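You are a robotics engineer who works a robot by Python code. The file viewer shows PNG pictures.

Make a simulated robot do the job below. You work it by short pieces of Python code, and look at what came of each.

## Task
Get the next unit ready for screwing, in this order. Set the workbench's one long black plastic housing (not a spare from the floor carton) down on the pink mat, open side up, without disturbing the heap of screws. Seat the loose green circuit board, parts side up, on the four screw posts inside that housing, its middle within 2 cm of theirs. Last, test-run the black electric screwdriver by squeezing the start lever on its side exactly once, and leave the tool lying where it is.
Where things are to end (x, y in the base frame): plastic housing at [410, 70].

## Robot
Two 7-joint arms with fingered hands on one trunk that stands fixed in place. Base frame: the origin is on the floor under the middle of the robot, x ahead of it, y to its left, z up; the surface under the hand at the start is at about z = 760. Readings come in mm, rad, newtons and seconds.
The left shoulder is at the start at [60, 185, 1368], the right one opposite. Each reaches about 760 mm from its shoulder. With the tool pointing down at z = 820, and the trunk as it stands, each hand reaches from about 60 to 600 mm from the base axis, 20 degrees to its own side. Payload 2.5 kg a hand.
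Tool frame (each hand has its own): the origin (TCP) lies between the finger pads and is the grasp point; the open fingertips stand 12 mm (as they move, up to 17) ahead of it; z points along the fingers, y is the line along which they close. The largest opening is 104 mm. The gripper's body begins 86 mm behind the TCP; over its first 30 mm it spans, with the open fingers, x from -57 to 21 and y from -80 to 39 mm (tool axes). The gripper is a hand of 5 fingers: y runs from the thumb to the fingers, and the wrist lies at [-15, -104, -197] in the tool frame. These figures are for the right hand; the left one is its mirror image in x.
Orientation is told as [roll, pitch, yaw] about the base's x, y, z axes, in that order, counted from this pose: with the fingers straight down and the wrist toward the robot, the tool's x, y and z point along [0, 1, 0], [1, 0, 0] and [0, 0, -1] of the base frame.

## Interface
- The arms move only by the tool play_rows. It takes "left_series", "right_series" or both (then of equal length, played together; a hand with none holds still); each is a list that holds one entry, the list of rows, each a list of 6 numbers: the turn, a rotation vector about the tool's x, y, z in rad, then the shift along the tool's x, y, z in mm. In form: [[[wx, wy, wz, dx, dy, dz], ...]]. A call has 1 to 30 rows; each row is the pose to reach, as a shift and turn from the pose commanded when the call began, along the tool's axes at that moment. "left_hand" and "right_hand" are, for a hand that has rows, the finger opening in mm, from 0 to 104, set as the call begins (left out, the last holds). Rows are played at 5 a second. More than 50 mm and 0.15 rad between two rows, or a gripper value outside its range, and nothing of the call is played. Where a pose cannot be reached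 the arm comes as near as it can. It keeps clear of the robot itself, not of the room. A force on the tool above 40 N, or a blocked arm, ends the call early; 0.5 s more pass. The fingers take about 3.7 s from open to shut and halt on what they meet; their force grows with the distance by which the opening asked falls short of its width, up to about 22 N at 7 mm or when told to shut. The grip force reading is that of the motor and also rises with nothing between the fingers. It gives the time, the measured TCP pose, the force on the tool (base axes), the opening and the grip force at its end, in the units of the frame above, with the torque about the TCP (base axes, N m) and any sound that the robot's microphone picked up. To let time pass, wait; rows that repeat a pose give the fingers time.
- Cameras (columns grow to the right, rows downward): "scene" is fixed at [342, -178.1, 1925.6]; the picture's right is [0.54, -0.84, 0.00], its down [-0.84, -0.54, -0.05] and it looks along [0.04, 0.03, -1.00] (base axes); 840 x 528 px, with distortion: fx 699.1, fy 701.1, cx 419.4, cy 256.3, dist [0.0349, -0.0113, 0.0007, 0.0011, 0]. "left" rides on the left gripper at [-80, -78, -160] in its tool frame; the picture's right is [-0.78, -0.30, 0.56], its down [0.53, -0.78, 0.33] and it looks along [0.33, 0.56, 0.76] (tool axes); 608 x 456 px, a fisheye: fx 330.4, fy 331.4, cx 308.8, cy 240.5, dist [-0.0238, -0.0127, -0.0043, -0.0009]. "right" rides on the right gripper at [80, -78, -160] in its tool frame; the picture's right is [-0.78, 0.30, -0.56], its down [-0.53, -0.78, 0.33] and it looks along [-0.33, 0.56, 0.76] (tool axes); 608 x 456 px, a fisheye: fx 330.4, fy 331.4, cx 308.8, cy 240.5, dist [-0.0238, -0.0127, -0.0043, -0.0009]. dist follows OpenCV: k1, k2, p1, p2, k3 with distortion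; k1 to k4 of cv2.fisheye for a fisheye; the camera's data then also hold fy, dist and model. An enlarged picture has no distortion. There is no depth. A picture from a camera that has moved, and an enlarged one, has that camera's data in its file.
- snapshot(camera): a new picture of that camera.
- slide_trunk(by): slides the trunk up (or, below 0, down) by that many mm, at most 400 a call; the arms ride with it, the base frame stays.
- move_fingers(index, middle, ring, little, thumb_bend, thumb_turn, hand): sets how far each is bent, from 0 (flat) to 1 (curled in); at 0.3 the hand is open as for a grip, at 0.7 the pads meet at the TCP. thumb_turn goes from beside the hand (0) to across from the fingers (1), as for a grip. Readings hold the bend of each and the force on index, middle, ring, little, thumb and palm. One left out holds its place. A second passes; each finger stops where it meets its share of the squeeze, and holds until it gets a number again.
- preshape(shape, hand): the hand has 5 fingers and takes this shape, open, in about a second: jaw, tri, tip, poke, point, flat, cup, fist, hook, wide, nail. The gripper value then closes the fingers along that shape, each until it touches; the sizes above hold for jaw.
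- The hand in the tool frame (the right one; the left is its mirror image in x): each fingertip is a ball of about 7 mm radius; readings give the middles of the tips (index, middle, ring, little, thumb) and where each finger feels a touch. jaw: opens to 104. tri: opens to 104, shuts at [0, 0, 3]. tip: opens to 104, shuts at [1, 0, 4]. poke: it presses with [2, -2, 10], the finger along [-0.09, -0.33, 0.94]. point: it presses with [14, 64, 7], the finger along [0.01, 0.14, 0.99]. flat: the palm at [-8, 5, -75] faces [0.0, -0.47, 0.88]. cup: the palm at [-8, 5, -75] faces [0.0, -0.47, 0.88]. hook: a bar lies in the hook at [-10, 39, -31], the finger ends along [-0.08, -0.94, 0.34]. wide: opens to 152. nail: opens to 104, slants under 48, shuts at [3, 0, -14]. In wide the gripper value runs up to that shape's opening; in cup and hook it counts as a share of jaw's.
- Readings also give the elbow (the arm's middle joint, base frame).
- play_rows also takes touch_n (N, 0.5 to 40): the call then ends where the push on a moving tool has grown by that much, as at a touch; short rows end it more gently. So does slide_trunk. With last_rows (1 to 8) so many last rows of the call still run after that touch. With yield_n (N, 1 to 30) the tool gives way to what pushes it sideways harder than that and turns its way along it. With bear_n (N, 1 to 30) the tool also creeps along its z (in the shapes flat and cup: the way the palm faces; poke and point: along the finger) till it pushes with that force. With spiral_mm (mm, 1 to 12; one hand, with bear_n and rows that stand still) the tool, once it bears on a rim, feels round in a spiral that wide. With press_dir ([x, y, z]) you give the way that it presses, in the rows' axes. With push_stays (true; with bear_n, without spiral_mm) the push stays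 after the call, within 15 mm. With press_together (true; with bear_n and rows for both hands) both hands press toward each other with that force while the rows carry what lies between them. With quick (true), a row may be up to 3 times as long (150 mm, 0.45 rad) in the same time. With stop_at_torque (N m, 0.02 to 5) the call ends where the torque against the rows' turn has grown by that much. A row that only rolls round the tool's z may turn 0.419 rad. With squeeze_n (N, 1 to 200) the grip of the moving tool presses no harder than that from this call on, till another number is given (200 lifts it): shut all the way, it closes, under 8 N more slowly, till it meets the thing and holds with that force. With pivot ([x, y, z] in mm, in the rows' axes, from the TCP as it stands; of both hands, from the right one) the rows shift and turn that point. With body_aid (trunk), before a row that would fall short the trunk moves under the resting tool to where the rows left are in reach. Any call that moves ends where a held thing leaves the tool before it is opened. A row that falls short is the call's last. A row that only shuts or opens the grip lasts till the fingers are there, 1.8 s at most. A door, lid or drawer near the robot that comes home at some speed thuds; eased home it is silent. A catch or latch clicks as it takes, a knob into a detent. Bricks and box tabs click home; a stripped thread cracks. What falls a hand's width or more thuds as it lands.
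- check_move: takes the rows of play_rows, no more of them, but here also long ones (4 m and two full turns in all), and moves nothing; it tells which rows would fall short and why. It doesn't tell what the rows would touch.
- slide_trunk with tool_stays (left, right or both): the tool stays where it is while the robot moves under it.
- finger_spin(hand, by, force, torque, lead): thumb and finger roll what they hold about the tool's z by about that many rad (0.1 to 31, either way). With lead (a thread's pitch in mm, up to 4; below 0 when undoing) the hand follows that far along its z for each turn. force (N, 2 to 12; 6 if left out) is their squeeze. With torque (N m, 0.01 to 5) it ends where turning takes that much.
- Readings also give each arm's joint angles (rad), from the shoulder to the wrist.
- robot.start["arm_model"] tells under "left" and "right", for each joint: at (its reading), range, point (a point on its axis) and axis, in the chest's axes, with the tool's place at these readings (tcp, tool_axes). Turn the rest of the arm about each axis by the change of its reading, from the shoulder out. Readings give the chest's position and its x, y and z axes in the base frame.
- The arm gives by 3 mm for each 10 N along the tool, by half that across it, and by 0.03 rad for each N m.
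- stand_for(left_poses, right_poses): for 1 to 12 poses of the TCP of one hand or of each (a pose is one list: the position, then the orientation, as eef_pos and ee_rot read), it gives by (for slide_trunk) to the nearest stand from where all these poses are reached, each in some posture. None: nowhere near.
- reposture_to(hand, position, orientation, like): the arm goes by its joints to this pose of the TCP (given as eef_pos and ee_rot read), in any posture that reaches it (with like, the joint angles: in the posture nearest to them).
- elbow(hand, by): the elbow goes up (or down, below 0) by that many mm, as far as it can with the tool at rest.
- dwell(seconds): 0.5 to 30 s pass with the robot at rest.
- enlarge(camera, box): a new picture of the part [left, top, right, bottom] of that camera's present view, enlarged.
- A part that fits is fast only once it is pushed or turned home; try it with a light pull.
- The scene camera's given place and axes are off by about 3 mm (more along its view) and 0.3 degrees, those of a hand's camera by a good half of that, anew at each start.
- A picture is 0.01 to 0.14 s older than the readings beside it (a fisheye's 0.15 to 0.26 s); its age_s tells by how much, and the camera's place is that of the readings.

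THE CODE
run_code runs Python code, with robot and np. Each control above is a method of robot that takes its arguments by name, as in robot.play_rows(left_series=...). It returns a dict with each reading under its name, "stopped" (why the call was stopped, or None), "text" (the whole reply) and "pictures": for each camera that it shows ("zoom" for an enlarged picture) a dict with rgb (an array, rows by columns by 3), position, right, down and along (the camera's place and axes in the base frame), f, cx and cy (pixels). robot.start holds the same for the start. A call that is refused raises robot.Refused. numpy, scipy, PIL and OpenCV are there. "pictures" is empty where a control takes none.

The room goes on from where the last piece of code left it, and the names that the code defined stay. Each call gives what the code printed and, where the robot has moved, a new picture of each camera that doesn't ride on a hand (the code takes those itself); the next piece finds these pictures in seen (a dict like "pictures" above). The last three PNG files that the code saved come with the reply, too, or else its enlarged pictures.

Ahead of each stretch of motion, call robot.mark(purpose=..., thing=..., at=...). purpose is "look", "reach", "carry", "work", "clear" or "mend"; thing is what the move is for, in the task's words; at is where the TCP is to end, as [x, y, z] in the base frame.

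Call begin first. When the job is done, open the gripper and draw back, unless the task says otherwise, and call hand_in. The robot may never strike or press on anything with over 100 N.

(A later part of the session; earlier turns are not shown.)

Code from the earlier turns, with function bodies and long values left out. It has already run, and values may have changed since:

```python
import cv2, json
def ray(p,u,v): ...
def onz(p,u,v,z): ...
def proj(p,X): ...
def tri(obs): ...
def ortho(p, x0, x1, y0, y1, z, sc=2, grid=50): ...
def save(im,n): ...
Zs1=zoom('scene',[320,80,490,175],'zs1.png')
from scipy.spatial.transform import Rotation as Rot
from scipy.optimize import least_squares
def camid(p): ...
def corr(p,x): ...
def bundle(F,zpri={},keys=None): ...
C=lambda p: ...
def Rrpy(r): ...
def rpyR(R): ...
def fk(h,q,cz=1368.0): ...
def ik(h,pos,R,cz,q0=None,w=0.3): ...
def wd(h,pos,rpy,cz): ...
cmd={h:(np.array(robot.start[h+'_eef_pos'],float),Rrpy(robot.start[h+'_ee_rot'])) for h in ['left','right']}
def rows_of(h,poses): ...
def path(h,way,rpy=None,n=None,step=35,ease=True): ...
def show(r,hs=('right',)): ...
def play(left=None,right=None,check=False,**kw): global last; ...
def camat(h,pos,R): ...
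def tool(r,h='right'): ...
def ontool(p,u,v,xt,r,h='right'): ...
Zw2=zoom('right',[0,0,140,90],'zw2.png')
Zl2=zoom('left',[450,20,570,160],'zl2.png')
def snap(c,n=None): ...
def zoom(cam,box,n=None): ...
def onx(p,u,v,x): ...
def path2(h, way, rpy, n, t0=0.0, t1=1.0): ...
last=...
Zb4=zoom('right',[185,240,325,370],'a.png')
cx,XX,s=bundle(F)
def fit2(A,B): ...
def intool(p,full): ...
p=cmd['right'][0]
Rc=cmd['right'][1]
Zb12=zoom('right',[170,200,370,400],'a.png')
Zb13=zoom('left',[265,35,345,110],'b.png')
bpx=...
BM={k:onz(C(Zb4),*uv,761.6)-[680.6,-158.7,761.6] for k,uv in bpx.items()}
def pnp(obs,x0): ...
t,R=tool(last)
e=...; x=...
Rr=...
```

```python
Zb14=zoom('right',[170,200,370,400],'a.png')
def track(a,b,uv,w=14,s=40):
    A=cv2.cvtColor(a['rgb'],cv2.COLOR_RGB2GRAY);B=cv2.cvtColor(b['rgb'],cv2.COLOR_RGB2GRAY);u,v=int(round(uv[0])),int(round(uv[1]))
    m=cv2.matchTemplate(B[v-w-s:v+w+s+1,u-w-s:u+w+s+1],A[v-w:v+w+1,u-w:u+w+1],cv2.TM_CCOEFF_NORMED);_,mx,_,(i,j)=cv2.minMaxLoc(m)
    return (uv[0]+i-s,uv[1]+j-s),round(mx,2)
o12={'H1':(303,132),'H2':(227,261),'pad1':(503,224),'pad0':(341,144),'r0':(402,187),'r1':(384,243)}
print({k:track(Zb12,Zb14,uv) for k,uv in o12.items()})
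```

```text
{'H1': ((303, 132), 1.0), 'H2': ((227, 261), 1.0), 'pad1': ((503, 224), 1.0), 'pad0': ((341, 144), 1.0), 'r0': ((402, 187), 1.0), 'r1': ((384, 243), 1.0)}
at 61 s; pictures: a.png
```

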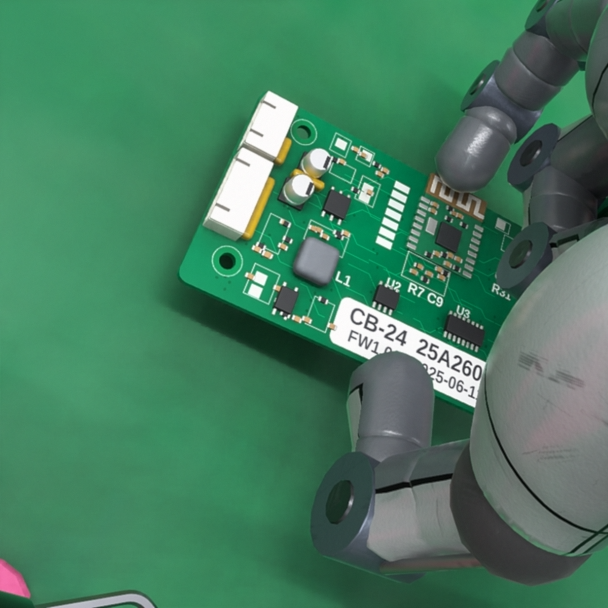

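```python
Rr=path2('right',[[676,-155,812],[650,-128,842],[570,-35,850],[480,80,834],[441,123,810],[434,130,790]],[.08,-.01,-.075],24,0.15,0.9)
c=play(right=Rr+[([434,130,764],Rr[-1][1])],check=True)
if 'every row is in reach' in c['text']:
    r=play(right=Rr)
    Zb15=zoom('right',[170,200,370,400],'a.png')
    Zb16=zoom('left',[310,80,430,200],'b.png')
    Zb17=zoom('scene',[245,100,355,190],'c.png')
    print({k:track(Zb12,Zb15,uv) for k,uv in o12.items()})
```

```text
every row is in reach
right fingertips at the last pose, as now bent (base frame): [[461.0, 129.0, 778.0], [430.0, 117.0, 821.0], [427.0, 100.0, 826.0], [425.0, 88.0, 830.0], [407.0, 133.0, 779.0]]
t 66.6 stopped: None chest [-1.1, 0.4, 1044.5]
{'eef_pos': [435.1, 129.6, 791.6], 'ee_rot': [0.081, -0.013, -0.075], 'ft_force': [-0.7, -1.2, 0.2], 'torque': [0.01, 0.0, 0.02], 'width': 39.8, 'finger_force': 5.1, 'shape': 'nail', 'bend': [0.65, 0.99, 1.0, 1.0, 0.43, 1.0], 'finger forces': [4.1, 0.1, 0.0, 0.1, 4.1, 0.0], 'fingertips': [[2.1, 27.1, -12.2], [-7.9, -2.7, -57.2], [-25.5, -5.1, -64.0], [-36.8, -5.9, -68.3], [1.5, -27.2, -15.0]], 'touch': [[-3.6, 23.2, -7.1], None, None, None, [-2.1, -22.1, -7.6]], 'joint angles': [1.199, -0.054, -1.424, 1.593, 0.529, -1.691, 1.59], 'elbow': [310.4, -152.7, 951.0]}
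right joints allow a turn about the tool's z of [0.873, -2.443]
{'H1': ((302, 133), 0.96), 'H2': ((226, 262), 0.96), 'pad1': ((503, 224), 0.82), 'pad0': ((340, 145), 0.97), 'r0': ((401, 187), 0.98), 'r1': ((383, 243), 0.99)}
at 67 s; pictures: scene, a.png, b.png, c.png
```

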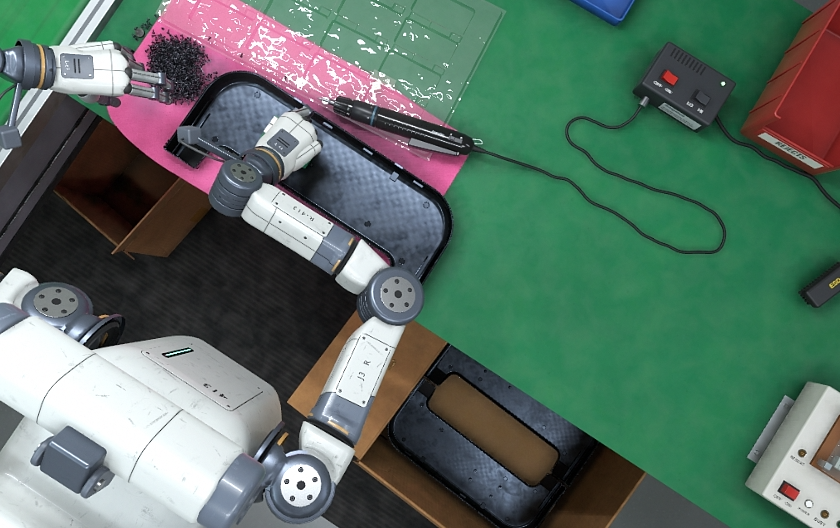

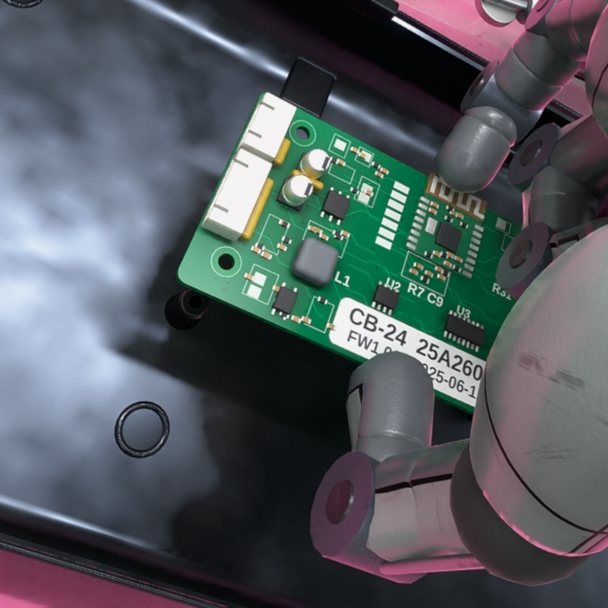

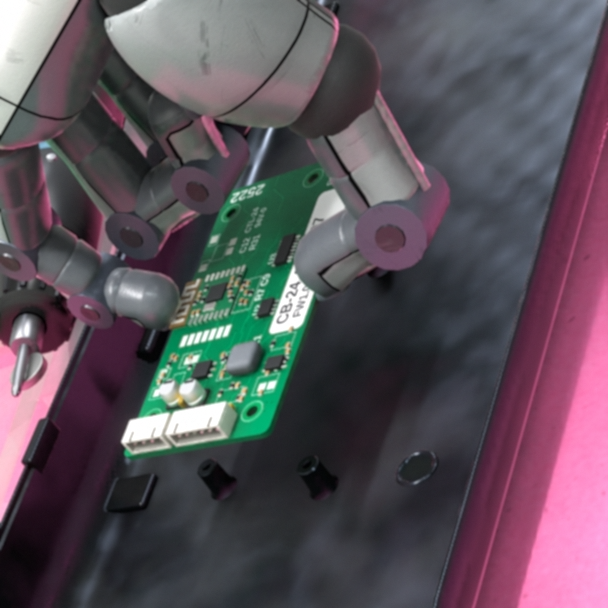

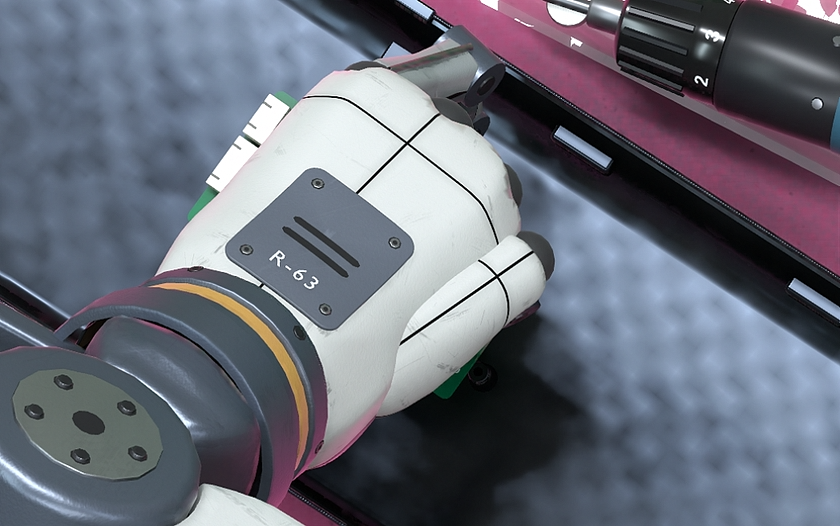

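```python
BM['conn']=XX['conn']-[680.8,-158.9,761.0];BM['nr']=np.array([-22.6,-45,0]);BM['nl']=np.array([-22.6,45,0])
oL={'H2':(252,410),'H3':(231,213),'H4':(313,177),'r0':(186,340),'r1':(225,331)}
oS={'conn':(270,93),'nr':(448,402)}
oR={k:track(Zb12,Zb15,uv)[0] for k,uv in o12.items()}
print('posts in left',proj(C(Zb16),[XX['pA'],XX['pB'],XX['pej']]).round(1))
dR=(onz(C(Zb15),193,302,XX['pB'][2])-XX['pB']+onz(C(Zb15),142,429,XX['pej'][2])-XX['pej'])/2;print('right cam off',dR)
qR=C(Zb15);qR['position']=qR['position']-dR
t,R=tool(last)
for obs in ([(C(Zb16),oL),(C(Zb17),oS)],[(C(Zb16),oL),(C(Zb17),oS),(qR,oR)]):
    x,e=pnp(obs,np.r_[t+[0,0,8],0,0,0]);print(x[:3].round(1),x[3:].round(3),round(e,1))
    Rb=Rot.from_rotvec(x[3:]).as_matrix();H=[Rb@BM[k]+x[:3] for k in['H1','H2','H3','H4']]
    print(np.round(H,1));print(fit2(H,[XX[k] for k in['pA','pB','pC','pD']]))
```

```text
posts in left [[206.4 468.5]
 [306.3 466.4]
 [415.5 470.4]]
right cam off [-2.63871808 -0.5230228   0.        ]
[435.8 132.1 799.2] [-0.027  0.013 -0.036] 2.4
[[454.5 165.  798. ]
 [421.7 170.2 798.3]
 [452.6  95.5 800. ]
 [427.3  92.9 800.4]]
(np.float64(-0.005131017990030508), array([439.0358103 , 130.90998223]), array([437.1  , 129.525]), array([[ 0.1,  0. ],
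       [-0.1,  0.1],
       [ 0.1, -0. ],
       [-0.1, -0.1]]))
[435.8 132.3 799.2] [-0.029  0.016 -0.035] 2.0
[[454.5 165.3 798. ]
 [421.6 170.4 798.4]
 [452.7  95.8 800. ]
 [427.4  93.1 800.5]]
(np.float64(-0.006554537429031556), array([439.05253111, 131.14097186]), array([437.1  , 129.525]), array([[ 0.1,  0. ],
       [-0.1,  0.1],
       [ 0.1, -0. ],
       [-0.1, -0.1]]))
at 67 s; pictures: none, as the robot has not moved
```

```python
robot.mark(purpose='carry',thing='green circuit board',at=[433,128,768])
r=play(right=path('right',[[432.1,128.6,769.6]],[.10,-.02,-.08],n=6))
Zb18=zoom('right',[170,200,370,400],'a.png')
Zb19=zoom('left',[310,80,430,200],'b.png')
Zb20=zoom('scene',[245,100,355,190],'c.png')
oL2={k:track(Zb16,Zb19,uv,10,70) for k,uv in oL.items()};print(oL2)
print({k:track(Zb12,Zb18,uv) for k,uv in o12.items()})
```

```text
t 68.0 stopped: None chest [-1.1, 0.4, 1043.9]
{'eef_pos': [433.0, 127.7, 770.0], 'ee_rot': [0.097, -0.022, -0.076], 'ft_force': [-0.2, -0.6, 0.7], 'torque': [0.0, 0.02, 0.0], 'width': 39.6, 'finger_force': 4.9, 'shape': 'nail', 'bend': [0.66, 0.99, 1.0, 1.0, 0.43, 1.0], 'finger forces': [3.8, 0.0, 0.0, 0.0, 3.8, 0.0], 'fingertips': [[1.3, 26.8, -14.2], [-7.9, -2.7, -57.2], [-25.5, -5.1, -64.0], [-36.8, -5.9, -68.3], [2.9, -29.1, -14.1]], 'touch': [[-3.1, 21.9, -8.4], None, None, None, [-1.5, -23.2, -6.4]], 'joint angles': [1.26, -0.026, -1.559, 1.604, 0.586, -1.595, 1.714], 'elbow': [318.7, -157.8, 962.0]}
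right joints allow a turn about the tool's z of [0.873, -2.618]
{'H2': ((298, 465), 0.98), 'H3': ((238, 237), 0.76), 'H4': ((361, 224), 0.93), 'r0': ((232, 383), 0.97), 'r1': ((271, 378), 0.98)}
{'H1': ((301, 133), 0.63), 'H2': ((218, 259), 0.87), 'pad1': ((506, 229), 0.89), 'pad0': ((341, 146), 0.88), 'r0': ((401, 190), 0.97), 'r1': ((380, 245), 0.98)}
at 68 s; pictures: scene, a.png, b.png, c.png
```

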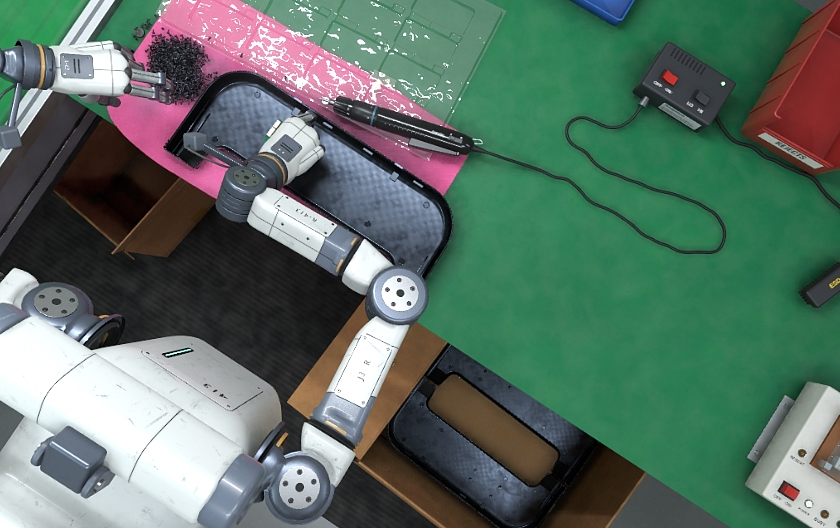

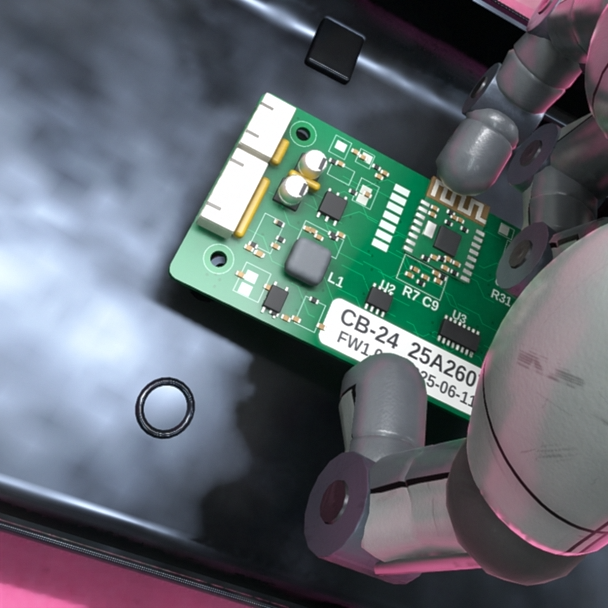

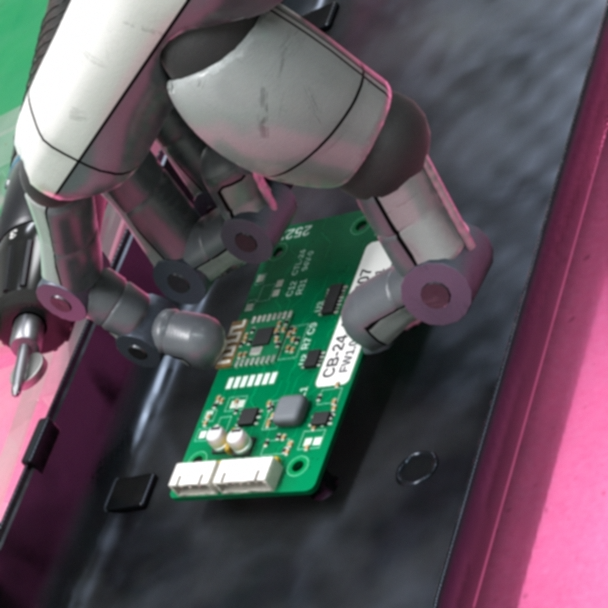

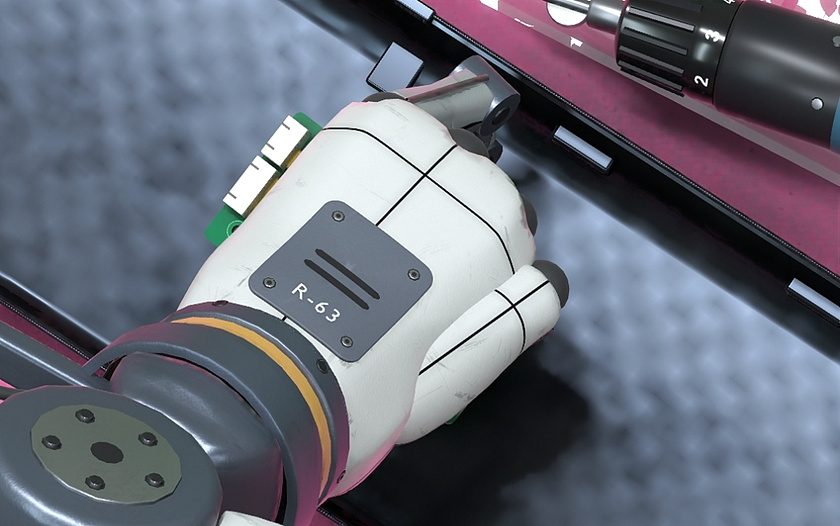

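```python
print('PIP',tri([(C(Zb19),60,300),(C(Zb20),501,114)]),'before',tri([(C(Zb16),10,263),(C(Zb17),486,86)]))
print('PIP edge',[onz(C(Zb20),u,v,803).round(1) for u,v in[(519,97),(497,74),(476,56)]])
print('rim',[onz(C(Zb20),u,v,792).round(1) for u,v in[(600,104),(597,109),(594,114),(700,170),(694,179)]])
print('rim tab',onz(C(Zb19),40,443,794).round(1),onx(C(Zb19),70,362,499.5),onx(C(Zb19),76,362,497))
oL={'H2':(298,465),'H4':(361,224),'r0':(232,383),'r1':(271,378)}
oS={'conn':(290,115),'H2':(237,231)}
oR={k:track(Zb12,Zb18,uv)[0] for k,uv in o12.items()}
dR=onz(C(Zb18),165,408,XX['pej'][2])-XX['pej'];print('right cam off',dR)
qR=C(Zb18);qR['position']=qR['position']-dR
t,R=tool(last)
for obs in ([(C(Zb19),oL),(C(Zb20),oS)],[(C(Zb19),oL),(C(Zb20),oS),(qR,oR)]):
    x,e=pnp(obs,np.r_[t+[0,0,8],0,0,0]);print(x[:3].round(1),x[3:].round(3),round(e,1))
    Rb=Rot.from_rotvec(x[3:]).as_matrix();H=[Rb@BM[k]+x[:3] for k in['H1','H2','H3','H4']]
    print(np.round(H,1));print(fit2(H,[XX[k] for k in['pA','pB','pC','pD']]))
Zk1=zoom('left',[300,115,355,170],'a.png')
Zk2=zoom('right',[305,195,365,255],'b.png')
```

```text
PIP (array([490.4, 121.1, 809. ]), [5.6, 5.6]) before (array([492.4, 124. , 828. ]), [6.0, 6.0])
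PIP edge [array([493.4, 117.4, 803. ]), array([495.5, 126.1, 803. ]), array([496.6, 133.8, 803. ])]
rim [array([505.6, 100.1, 792. ]), array([504., 100., 792.]), array([502.3, 100. , 792. ]), array([505.1,  66.3, 792. ]), array([502.1,  66.3, 792. ])]
rim tab [498.7 161.8 794. ] [499.5 132.4 794.7] [497.  132.9 794.6]
right cam off [-2.61628659 -1.82926038  0.        ]
[433.  131.7 779.3] [-0.069 -0.012 -0.094] 2.1
[[453.6 163.5 777.3]
 [421.1 170.5 776.5]
 [447.7  94.4 782. ]
 [422.3  93.2 781.9]]
(np.float64(0.05308745367190738), array([436.18954382, 130.36161992]), array([437.1  , 129.525]), array([[ 0.1, -0. ],
       [-0. , -0. ],
       [ 0.1,  0.1],
       [-0.1, -0. ]]))
[433.1 131.8 779.2] [-0.071 -0.007 -0.088] 2.2
[[453.5 163.6 777. ]
 [421.  170.5 776.4]
 [448.   94.5 781.9]
 [422.6  93.2 781.9]]
(np.float64(0.046567030172165236), array([436.25858541, 130.4516058 ]), array([437.1  , 129.525]), array([[ 0.1, -0. ],
       [-0.1, -0. ],
       [ 0.1,  0.1],
       [-0.1, -0. ]]))
at 68 s; pictures: a.png, b.png
```

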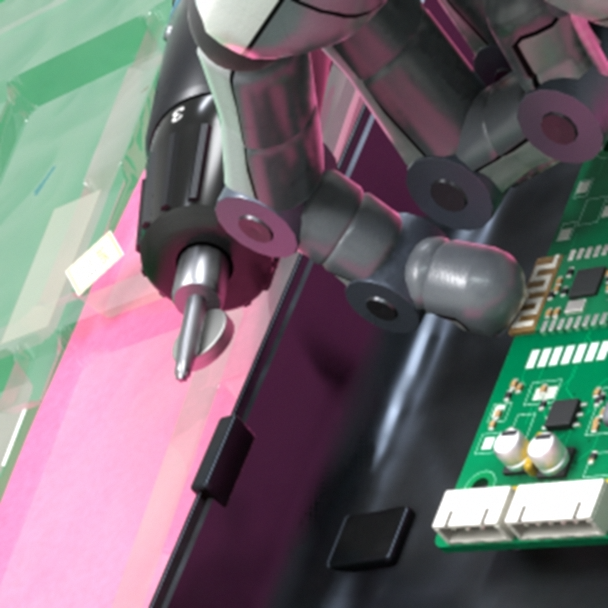

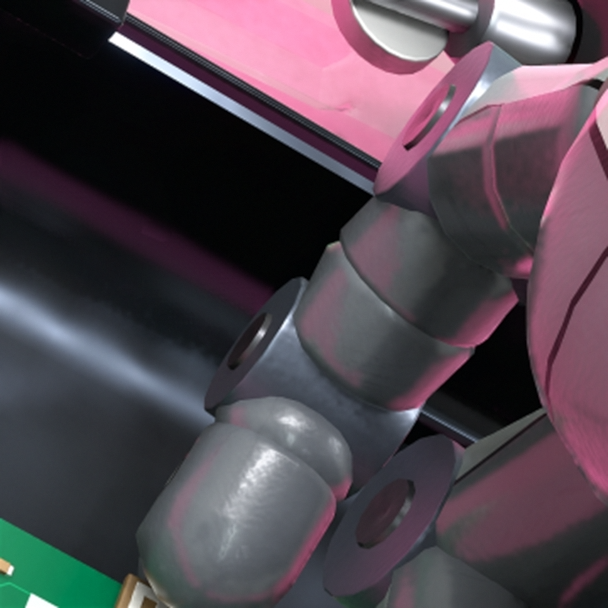

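```python
r=play(right=path('right',[[432.6,127.9,765.6]],[.10,-.02,-.04],n=5),touch_n=2)
Zb21=zoom('right',[170,200,370,400],'a.png')
Zb22=zoom('left',[310,80,430,200],'b.png')
Zb23=zoom('scene',[245,100,355,190],'c.png')
def measure(zr,zl,zs):
    oL2={k:track(Zb19,zl,uv,10,40)[0] for k,uv in oL.items()}
    oS2={k:track(Zb20,zs,uv,8,25)[0] for k,uv in oS.items()}
    x,e=pnp([(C(zl),oL2),(C(zs),oS2)],np.r_[434,130,777,0,0,0.]);print(x[:3].round(1),x[3:].round(3),round(e,1))
    Rb=Rot.from_rotvec(x[3:]).as_matrix();H=[Rb@BM[k]+x[:3] for k in['H1','H2','H3','H4']]
    print(np.round(H,1));print(fit2(H,[XX[k] for k in['pA','pB','pC','pD']])[:3])
measure(Zb21,Zb22,Zb23)
```

```text
t 69.4 stopped: stopped in row 5 (right hand): the force on the tool changed by as much as was asked; the commanded pose now lies on the row's line, as far along as the tool got chest [-1.1, 0.4, 1043.9]
{'eef_pos': [433.0, 127.4, 768.7], 'ee_rot': [0.1, -0.022, -0.056], 'ft_force': [-0.6, -1.0, 0.2], 'torque': [-0.01, 0.02, 0.0], 'width': 40.3, 'finger_force': 4.8, 'shape': 'nail', 'bend': [0.66, 0.99, 1.0, 1.0, 0.43, 1.0], 'finger forces': [3.6, 0.1, 0.0, 0.0, 4.3, 0.0], 'fingertips': [[1.3, 26.8, -14.2], [-7.9, -2.7, -57.2], [-25.5, -5.1, -64.0], [-36.8, -5.9, -68.3], [2.5, -28.5, -14.7]], 'touch': [[-3.1, 22.9, -8.3], None, None, None, [1.4, -22.4, -8.0]], 'joint angles': [1.257, -0.014, -1.562, 1.611, 0.583, -1.576, 1.696], 'elbow': [316.0, -160.9, 961.0]}
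right joints allow a turn about the tool's z of [0.873, -2.443]
stopped in row 5 (right hand) the force on the tool changed by as much as was asked; the commanded pose now lies on the row's line, as far along as the tool got
[433.7 130.4 775.9] [-0.004 -0.002 -0.069] 2.9
[[453.5 162.8 775.8]
 [420.9 169.  775.7]
 [449.4  93.4 776.1]
 [424.   91.6 776.1]]
(np.float64(0.027355196482079458), array([436.94686655, 129.16364986]), array([437.1  , 129.525]))
at 69 s; pictures: scene, a.png, b.png, c.png
```

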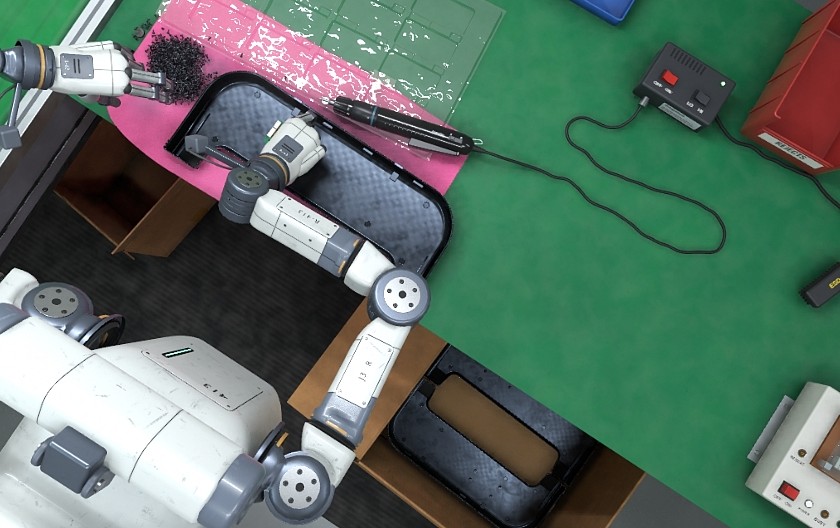

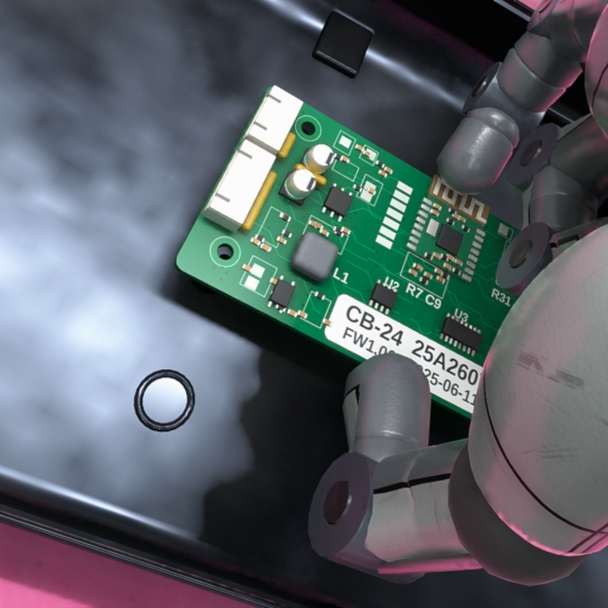

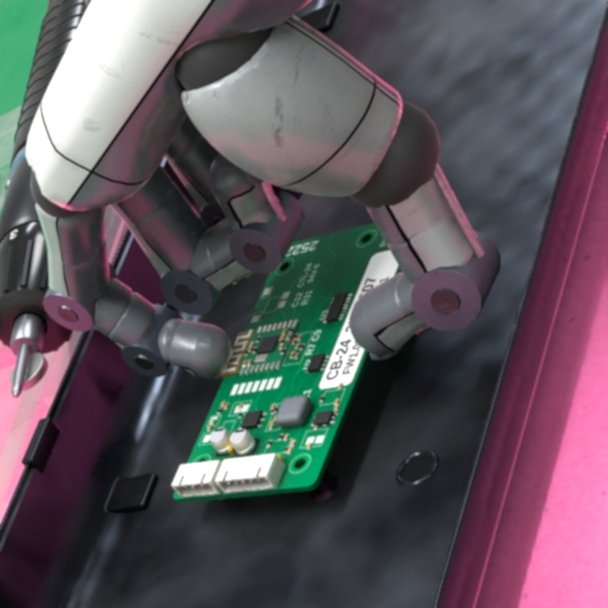

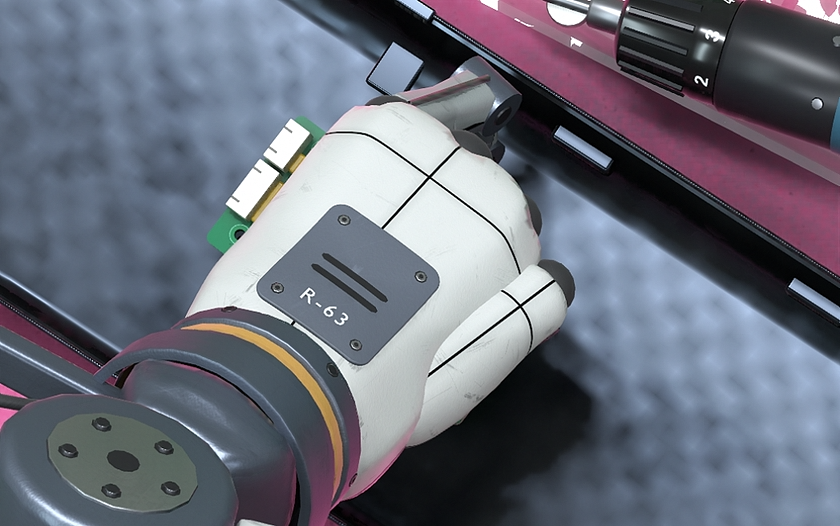

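```python
robot.mark(purpose='clear',thing='green circuit board',at=[433,127,815])
t19,R19=np.array([433.0,127.7,770.0]),Rrpy([0.097,-0.022,-0.076])
r19={'right_eef_pos':t19,'right_ee_rot':[0.097,-0.022,-0.076]}
print('mid PIP',ontool(C(Zb19),177,279,0,r19),'mid DIP',ontool(C(Zb19),245,241,0,r19))
far=np.array([onz(C(Zs1),u,v,789) for u,v in[(320,171),(400,196),(480,221),(560,246)]]);near=np.array([onz(C(Zs1),u,v,789) for u,v in[(300,271),(400,303)]])
lev=np.array([onz(C(Zs1),u,v,797) for u,v in[(435,347),(550,373),(672,400)]])
print(far.round(1),near.round(1),lev.round(1))
print('lever top out',tri([(C(Zs1),435,346),(C(Zw2),196,327),(C(Zl2),279,318)]),'bottom',tri([(C(Zs1),436,359),(C(Zw2),217,371),(C(Zl2),280,343)]))
r=play(right=[cmd['right']]*3,right_hand=54)
Zb24=zoom('right',[170,200,370,400],'a.png')
Zb25=zoom('left',[310,80,430,200],'b.png')
Zb26=zoom('scene',[245,100,355,190],'c.png')
measure(Zb24,Zb25,Zb26)
```

```text
mid PIP [  0.   26.1 -33.9] mid DIP [  0.    0.3 -40.7]
[[566.8  34.2 789. ]
 [574.2   7.1 789. ]
 [581.6 -19.9 789. ]
 [589.  -46.9 789. ]] [[534.9  21.4 789. ]
 [543.9 -12.5 789. ]] [[ 536.4  -31.4  797. ]
 [ 549.8  -68.1  797. ]
 [ 564.1 -106.8  797. ]]
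lever top out (array([536.5, -32. , 797.6]), [0.7, 0.5, 0.5]) bottom (array([536.2, -32.3, 782.4]), [0.6, 1.0, 1.2])
t 70.9 stopped: None chest [-1.1, 0.4, 1043.9]
{'eef_pos': [432.4, 128.5, 769.5], 'ee_rot': [0.101, -0.022, -0.047], 'ft_force': [0.3, 0.3, -0.9], 'mean force': [0.05, 0.22, -0.02], 'torque': [-0.04, 0.0, 0.01], 'width': 53.7, 'finger_force': 0.1, 'shape': 'nail', 'bend': [0.55, 0.93, 0.95, 0.97, 0.38, 1.0], 'finger forces': [0.1, 0.0, 0.0, 0.1, 0.0, 0.0], 'fingertips': [[-0.3, 34.6, -10.1], [-8.0, -3.9, -46.4], [-24.7, -7.6, -55.8], [-36.8, -7.5, -62.0], [0.7, -34.5, -9.5]], 'joint angles': [1.257, -0.012, -1.562, 1.613, 0.583, -1.571, 1.691], 'elbow': [318.4, -158.8, 959.7]}
right joints allow a turn about the tool's z of [0.873, -2.443]
[432.3 131.9 776.4] [-0.     0.017 -0.048] 10.3
[[451.4 164.6 776.1]
 [418.6 170.2 776.6]
 [448.7  95.2 776.1]
 [423.4  92.8 776.5]]
(np.float64(0.00628241391545684), array([435.50999162, 130.70523933]), array([437.1  , 129.525]))
at 71 s; pictures: scene, a.png, b.png, c.png
```

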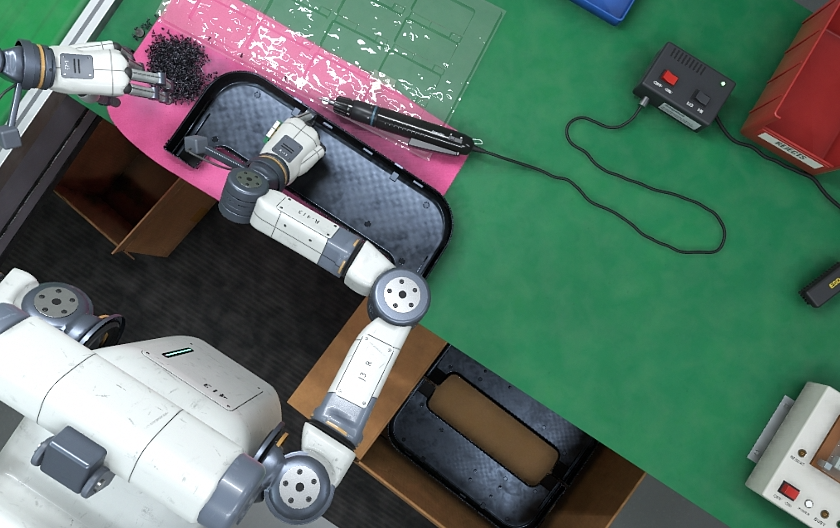

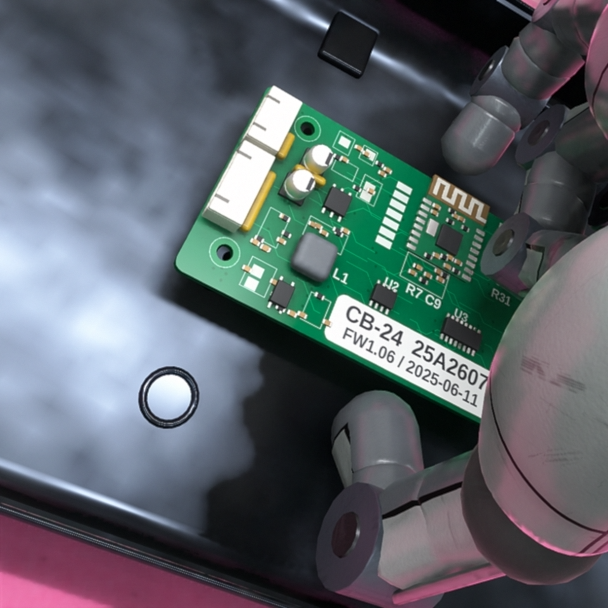

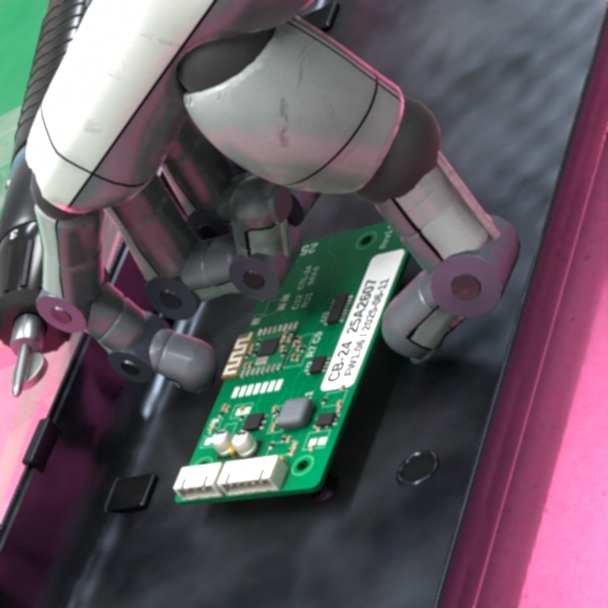

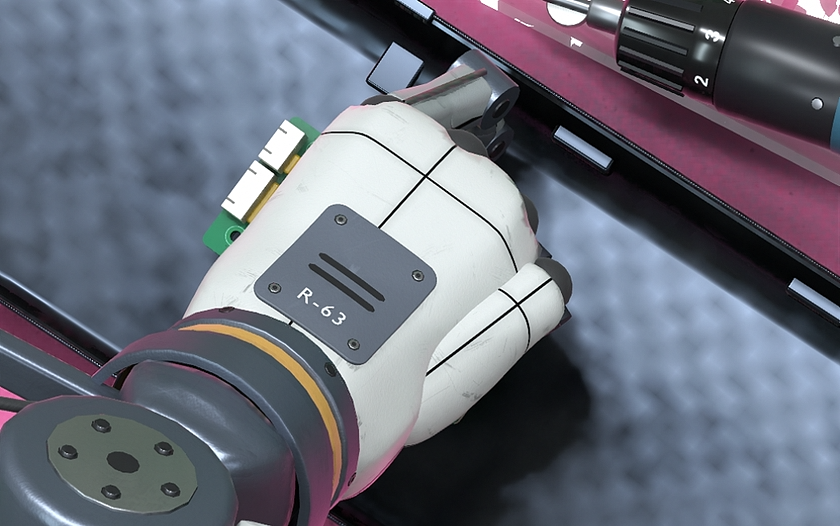

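```python
nn=np.array([0.9645,0.264,0]);aa=np.array([-0.264,0.9645,0])
g=534*nn-185*aa+[0,0,793.7]
cmd['right']=tool(last);p=cmd['right'][0]
Rr=path2('right',[p+[0,0,20],p+[1,-2,42],[470,85,842],[535,0,846],g+[0,0,36]],[0,0,0.267],16,0.15,0.95)
c=play(right=Rr+[(g,Rr[-1][1])],check=True)
if 'every row is in reach' in c['text']:
    robot.mark(purpose='reach',thing='electric screwdriver start lever',at=[float(v) for v in g.round(0)])
    r=play(right=Rr)
    r=robot.preshape(shape='tri',hand='right');show(r);last=r
    Zs4=zoom('right',[150,190,380,420],'a.png')
    Zs5=zoom('left',[280,20,400,140],'b.png')
    Zs6=zoom('scene',[245,100,355,190],'c.png')
```

```text
every row is in reach
right fingertips at the last pose, as now bent (base frame): [[597.0, -29.0, 802.0], [563.0, -46.0, 839.0], [564.0, -64.0, 848.0], [567.0, -75.0, 854.0], [532.0, -47.0, 802.0]]
t 74.4 stopped: None chest [0.2, 0.2, 1042.8]
{'eef_pos': [565.6, -37.3, 826.4], 'ee_rot': [0.003, 0.003, 0.269], 'ft_force': [0.5, 0.3, 0.3], 'torque': [0.02, -0.03, -0.04], 'width': 53.7, 'finger_force': 0.1, 'shape': 'nail', 'bend': [0.55, 0.93, 0.95, 0.96, 0.38, 1.0], 'finger forces': [0.0, 0.0, 0.1, 0.0, 0.0, 0.0], 'fingertips': [[-0.3, 34.6, -10.1], [-8.0, -3.9, -46.4], [-24.7, -7.6, -55.8], [-36.8, -7.5, -62.0], [0.7, -34.5, -9.5]], 'joint angles': [1.379, 0.445, -1.351, 1.454, 0.951, -1.199, 0.768], 'elbow': [306.3, -282.6, 999.7]}
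right joints allow a turn about the tool's z of [1.571, -1.222]
t 75.3 stopped: None chest [0.2, 0.2, 1042.8]
{'eef_pos': [565.4, -36.9, 826.6], 'ee_rot': [0.001, 0.003, 0.269], 'ft_force': [1.1, -0.5, -0.3], 'torque': [0.0, 0.06, 0.04], 'width': 93.6, 'finger_force': 0.1, 'shape': 'tri', 'bend': [0.32, 0.35, 0.95, 0.96, 0.35, 0.98], 'finger forces': [0.0, 0.1, 0.0, 0.1, 0.0, 0.0], 'fingertips': [[8.4, 54.4, 4.2], [-8.9, 51.8, 3.9], [-24.7, -7.6, -55.8], [-36.8, -7.5, -62.0], [1.2, -59.9, 1.8]], 'joint angles': [1.379, 0.445, -1.353, 1.456, 0.949, -1.199, 0.77], 'elbow': [306.3, -282.6, 999.7]}
at 76 s; pictures: scene, a.png, b.png, c.png
```

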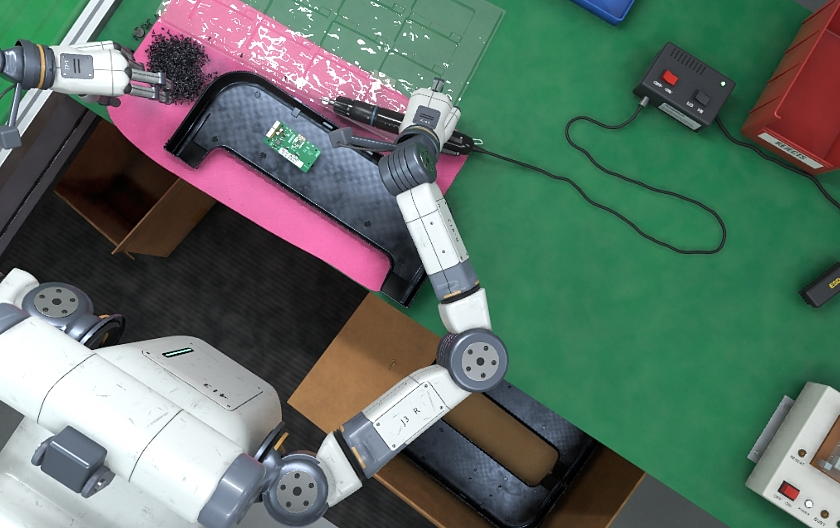

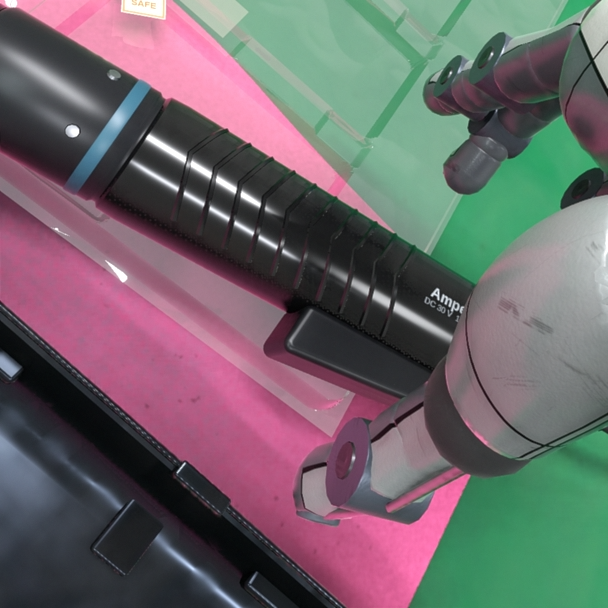

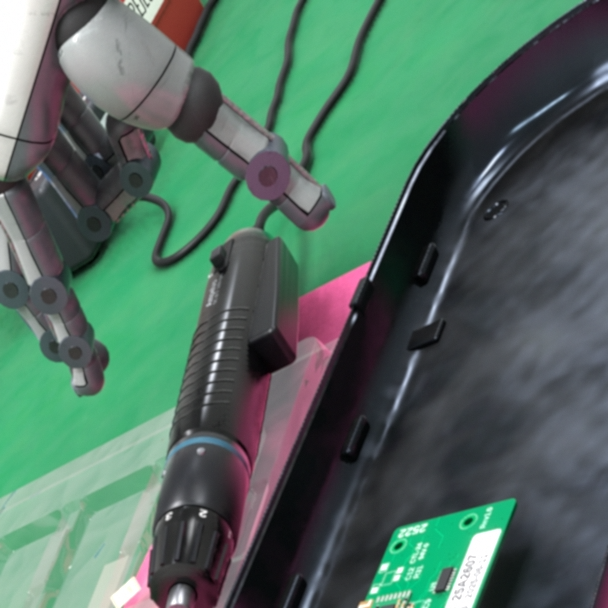

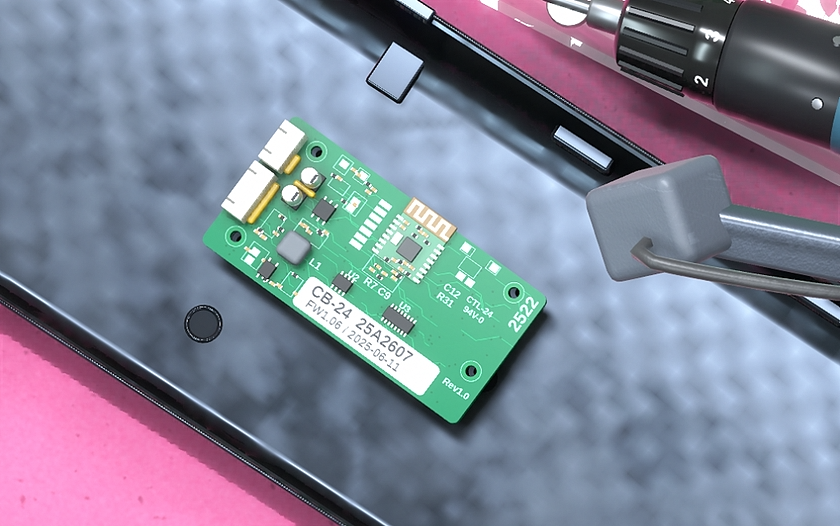

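```python
Hs=[onz(C(Zs6),u,v,775.8) for u,v in[(316,151),(235,236),(514,292),(471,371)]]
print(np.round(np.array(Hs)-[XX[k] for k in['pA','pB','pC','pD']],1))
lv=onz(C(Zs4),287,348,797.6);print('lever',lv.round(1),lv@nn,lv@aa,'screws',onz(C(Zs4),72,131,XX['sd_screw'][2]).round(1),XX['sd_screw'],onz(C(Zs4),113,74,XX['sd_screw2'][2]).round(1),XX['sd_screw2'])
print(tri([(C(Zs4),72,131),(C(Zs5),200,451),(C(Zs1),236,215)]),tri([(C(Zs4),287,348),(C(Zs5),275,330),(C(Zs1),435,346)]),tri([(C(Zs4),265,354),(C(Zs5),296,360)]))
t,R=tool(last)
print(proj(C(Zs5),[t+R@np.array(last['right_fingertips'][i]) for i in (0,1,4)]).round(0))
print('thumb',tri([(C(Zs4),322,487),(C(Zs5),311,207)]),t+R@np.array(last['right_fingertips'][4]),'idx',tri([(C(Zs4),446,93),(C(Zs5),87,379)]),t+R@np.array(last['right_fingertips'][0]))
```

```text
[[ 0.1  1.   1.6]
 [-0.1  1.6  1.6]
 [-0.9  0.8  1.8]
 [-1.3  1.1  1.8]]
lever [535.9 -33.9 797.6] 507.8986668087194 -174.11497772255356 screws [536.1  44.8 804.4] [536.5  46.6 804.4] [554.8  50.2 802.9] [554.6  51.6 802.9]
(array([536.3,  45.7, 805.6]), [1.2, 0.8, 0.6]) (array([536.3, -32.3, 797.7]), [1.6, 0.7, 1.0]) (array([536.6, -33.8, 781. ]), [0.8, 0.8])
[[ 91. 377.]
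 [102. 351.]
 [312. 207.]]
thumb (array([509.1, -53. , 824.3]), [0.6, 0.6]) [507.32983324 -51.66225849 824.98090872] idx (array([621.2, -18. , 820.5]), [0.5, 0.5]) [615.59769981 -14.34369632 822.24522121]
at 76 s; pictures: none, as the robot has not moved
```

```python
cmd['right']=tool(last)
g=532.8*nn-187*aa+[0,0,793.3]
r=play(right=path('right',[g],[0,0,0.267],n=9),right_hand=60)
Zs7=zoom('right',[150,190,380,420],'a.png')
Zs8=zoom('left',[285,35,375,125],'b.png')
```

```text
t 77.7 stopped: None chest [0.6, 0.8, 1044.6]
{'eef_pos': [562.4, -40.1, 795.6], 'ee_rot': [0.001, 0.003, 0.269], 'ft_force': [-0.6, -1.1, 0.3], 'torque': [0.02, 0.02, 0.02], 'width': 60.6, 'finger_force': 0.0, 'shape': 'tri', 'bend': [0.47, 0.47, 0.95, 0.96, 0.47, 0.99], 'finger forces': [0.0, 0.0, 0.0, 0.0, 0.0, 0.0], 'fingertips': [[7.6, 36.7, 4.5], [-9.5, 37.1, 4.4], [-25.1, -7.3, -54.7], [-36.7, -7.5, -62.1], [0.4, -37.6, 2.6]], 'joint angles': [1.328, 0.459, -1.401, 1.457, 0.904, -1.126, 0.801], 'elbow': [303.4, -287.9, 986.3]}
right joints allow a turn about the tool's z of [1.571, -1.222]
at 78 s; pictures: scene, a.png, b.png
```

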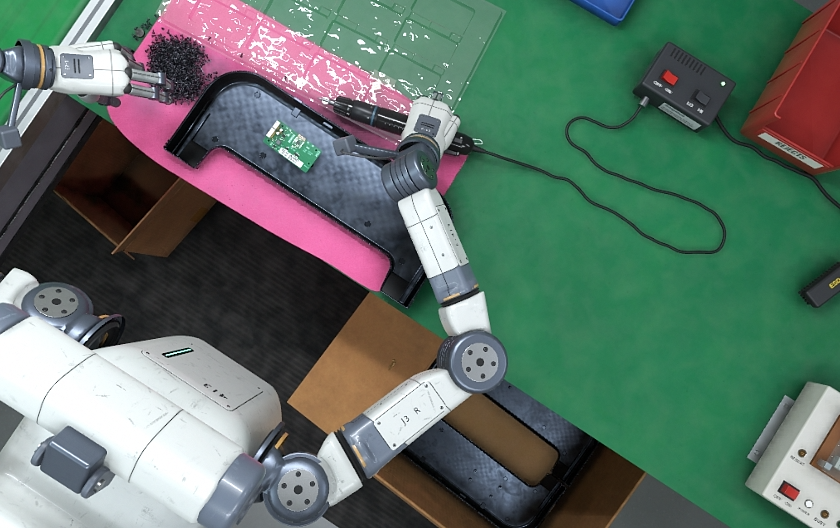

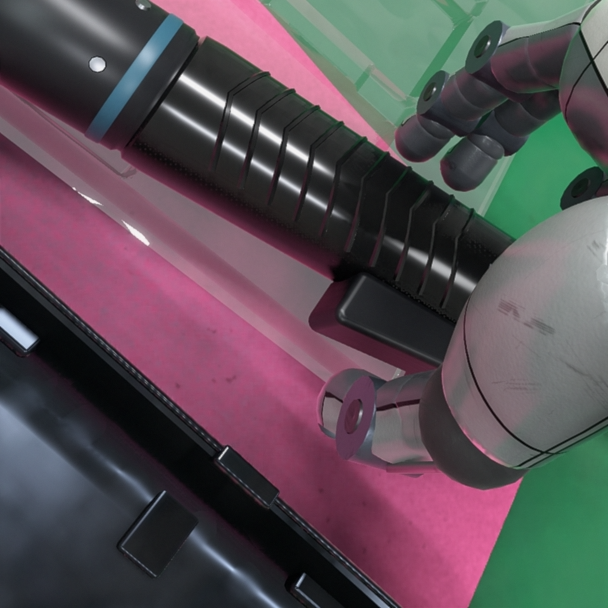

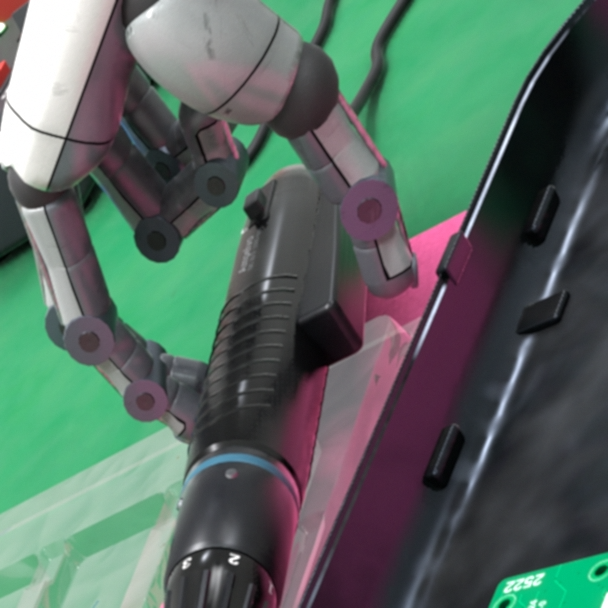

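```python
robot.mark(purpose='work',thing='electric screwdriver start lever',at=[563,-40,793])
p,Rc=cmd['right']
r=play(right=[(p+[0.4,0.1,-2.2],Rc)]*9,right_hand=25,squeeze_n=14)
print(r['text'][-700:])
Zs9=zoom('right',[150,190,380,420],'a.png')
Zs10=zoom('left',[285,35,375,125],'b.png')
```

```text
t 79.8 stopped: None chest [0.6, 0.8, 1044.6]
{'eef_pos': [561.5, -39.7, 791.7], 'ee_rot': [0.001, 0.003, 0.269], 'ft_force': [-0.5, 1.5, -0.5], 'mean force': [0.71, 0.28, 0.19], 'torque': [0.02, 0.03, -0.02], 'width': 36.5, 'finger_force': 14.7, 'shape': 'tri', 'bend': [0.57, 0.57, 1.0, 1.0, 0.55, 1.0], 'finger forces': [6.0, 5.9, 0.0, 0.1, 11.7, 0.1], 'fingertips': [[9.0, 26.0, 3.8], [-8.8, 25.1, 4.2], [-25.9, -4.7, -65.2], [-37.7, -5.3, -70.7], [0.1, -25.7, 2.9]], 'touch': [[9.4, 19.4, 3.5], [-8.9, 20.5, 4.1], None, None, [-0.4, -21.1, 3.9]], 'joint angles': [1.325, 0.457, -1.401, 1.45, 0.902, -1.122, 0.799], 'elbow': [305.8, -286.0, 985.1]}
right joints allow a turn about the tool's z of [1.571, -1.222]
heard click
2, 0.03, -0.02]
right_width: 36.5
right_finger_force: 14.7
right_shape: tri
right_bend: [0.57, 0.57, 1.0, 1.0, 0.55, 1.0]
right_finger forces: [6.0, 5.9, 0.0, 0.1, 11.7, 0.1]
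right_fingertips: [[9.0, 26.0, 3.8], [-8.8, 25.1, 4.2], [-25.9, -4.7, -65.2], [-37.7, -5.3, -70.7], [0.1, -25.7, 2.9]]
right_touch: [[9.4, 19.4, 3.5], [-8.9, 20.5, 4.1], -, -, [-0.4, -21.1, 3.9]]
right_joint angles: [1.325, 0.457, -1.401, 1.45, 0.902, -1.122, 0.799]
right_elbow: [305.8, -286.0, 985.1]
right joints allow a turn about the tool's z of: [1.571, -1.222]
trunk travel left (down, up): [-439.0, 501.0]
chest position: [0.6, 0.8, 1044.6]
chest axes: [[1.0, 0.0, 0.0], [0.0, 1.0, 0.0], [0.0, 0.0, 1.0]]
heard: click
at 80 s; pictures: scene, a.png, b.png
```

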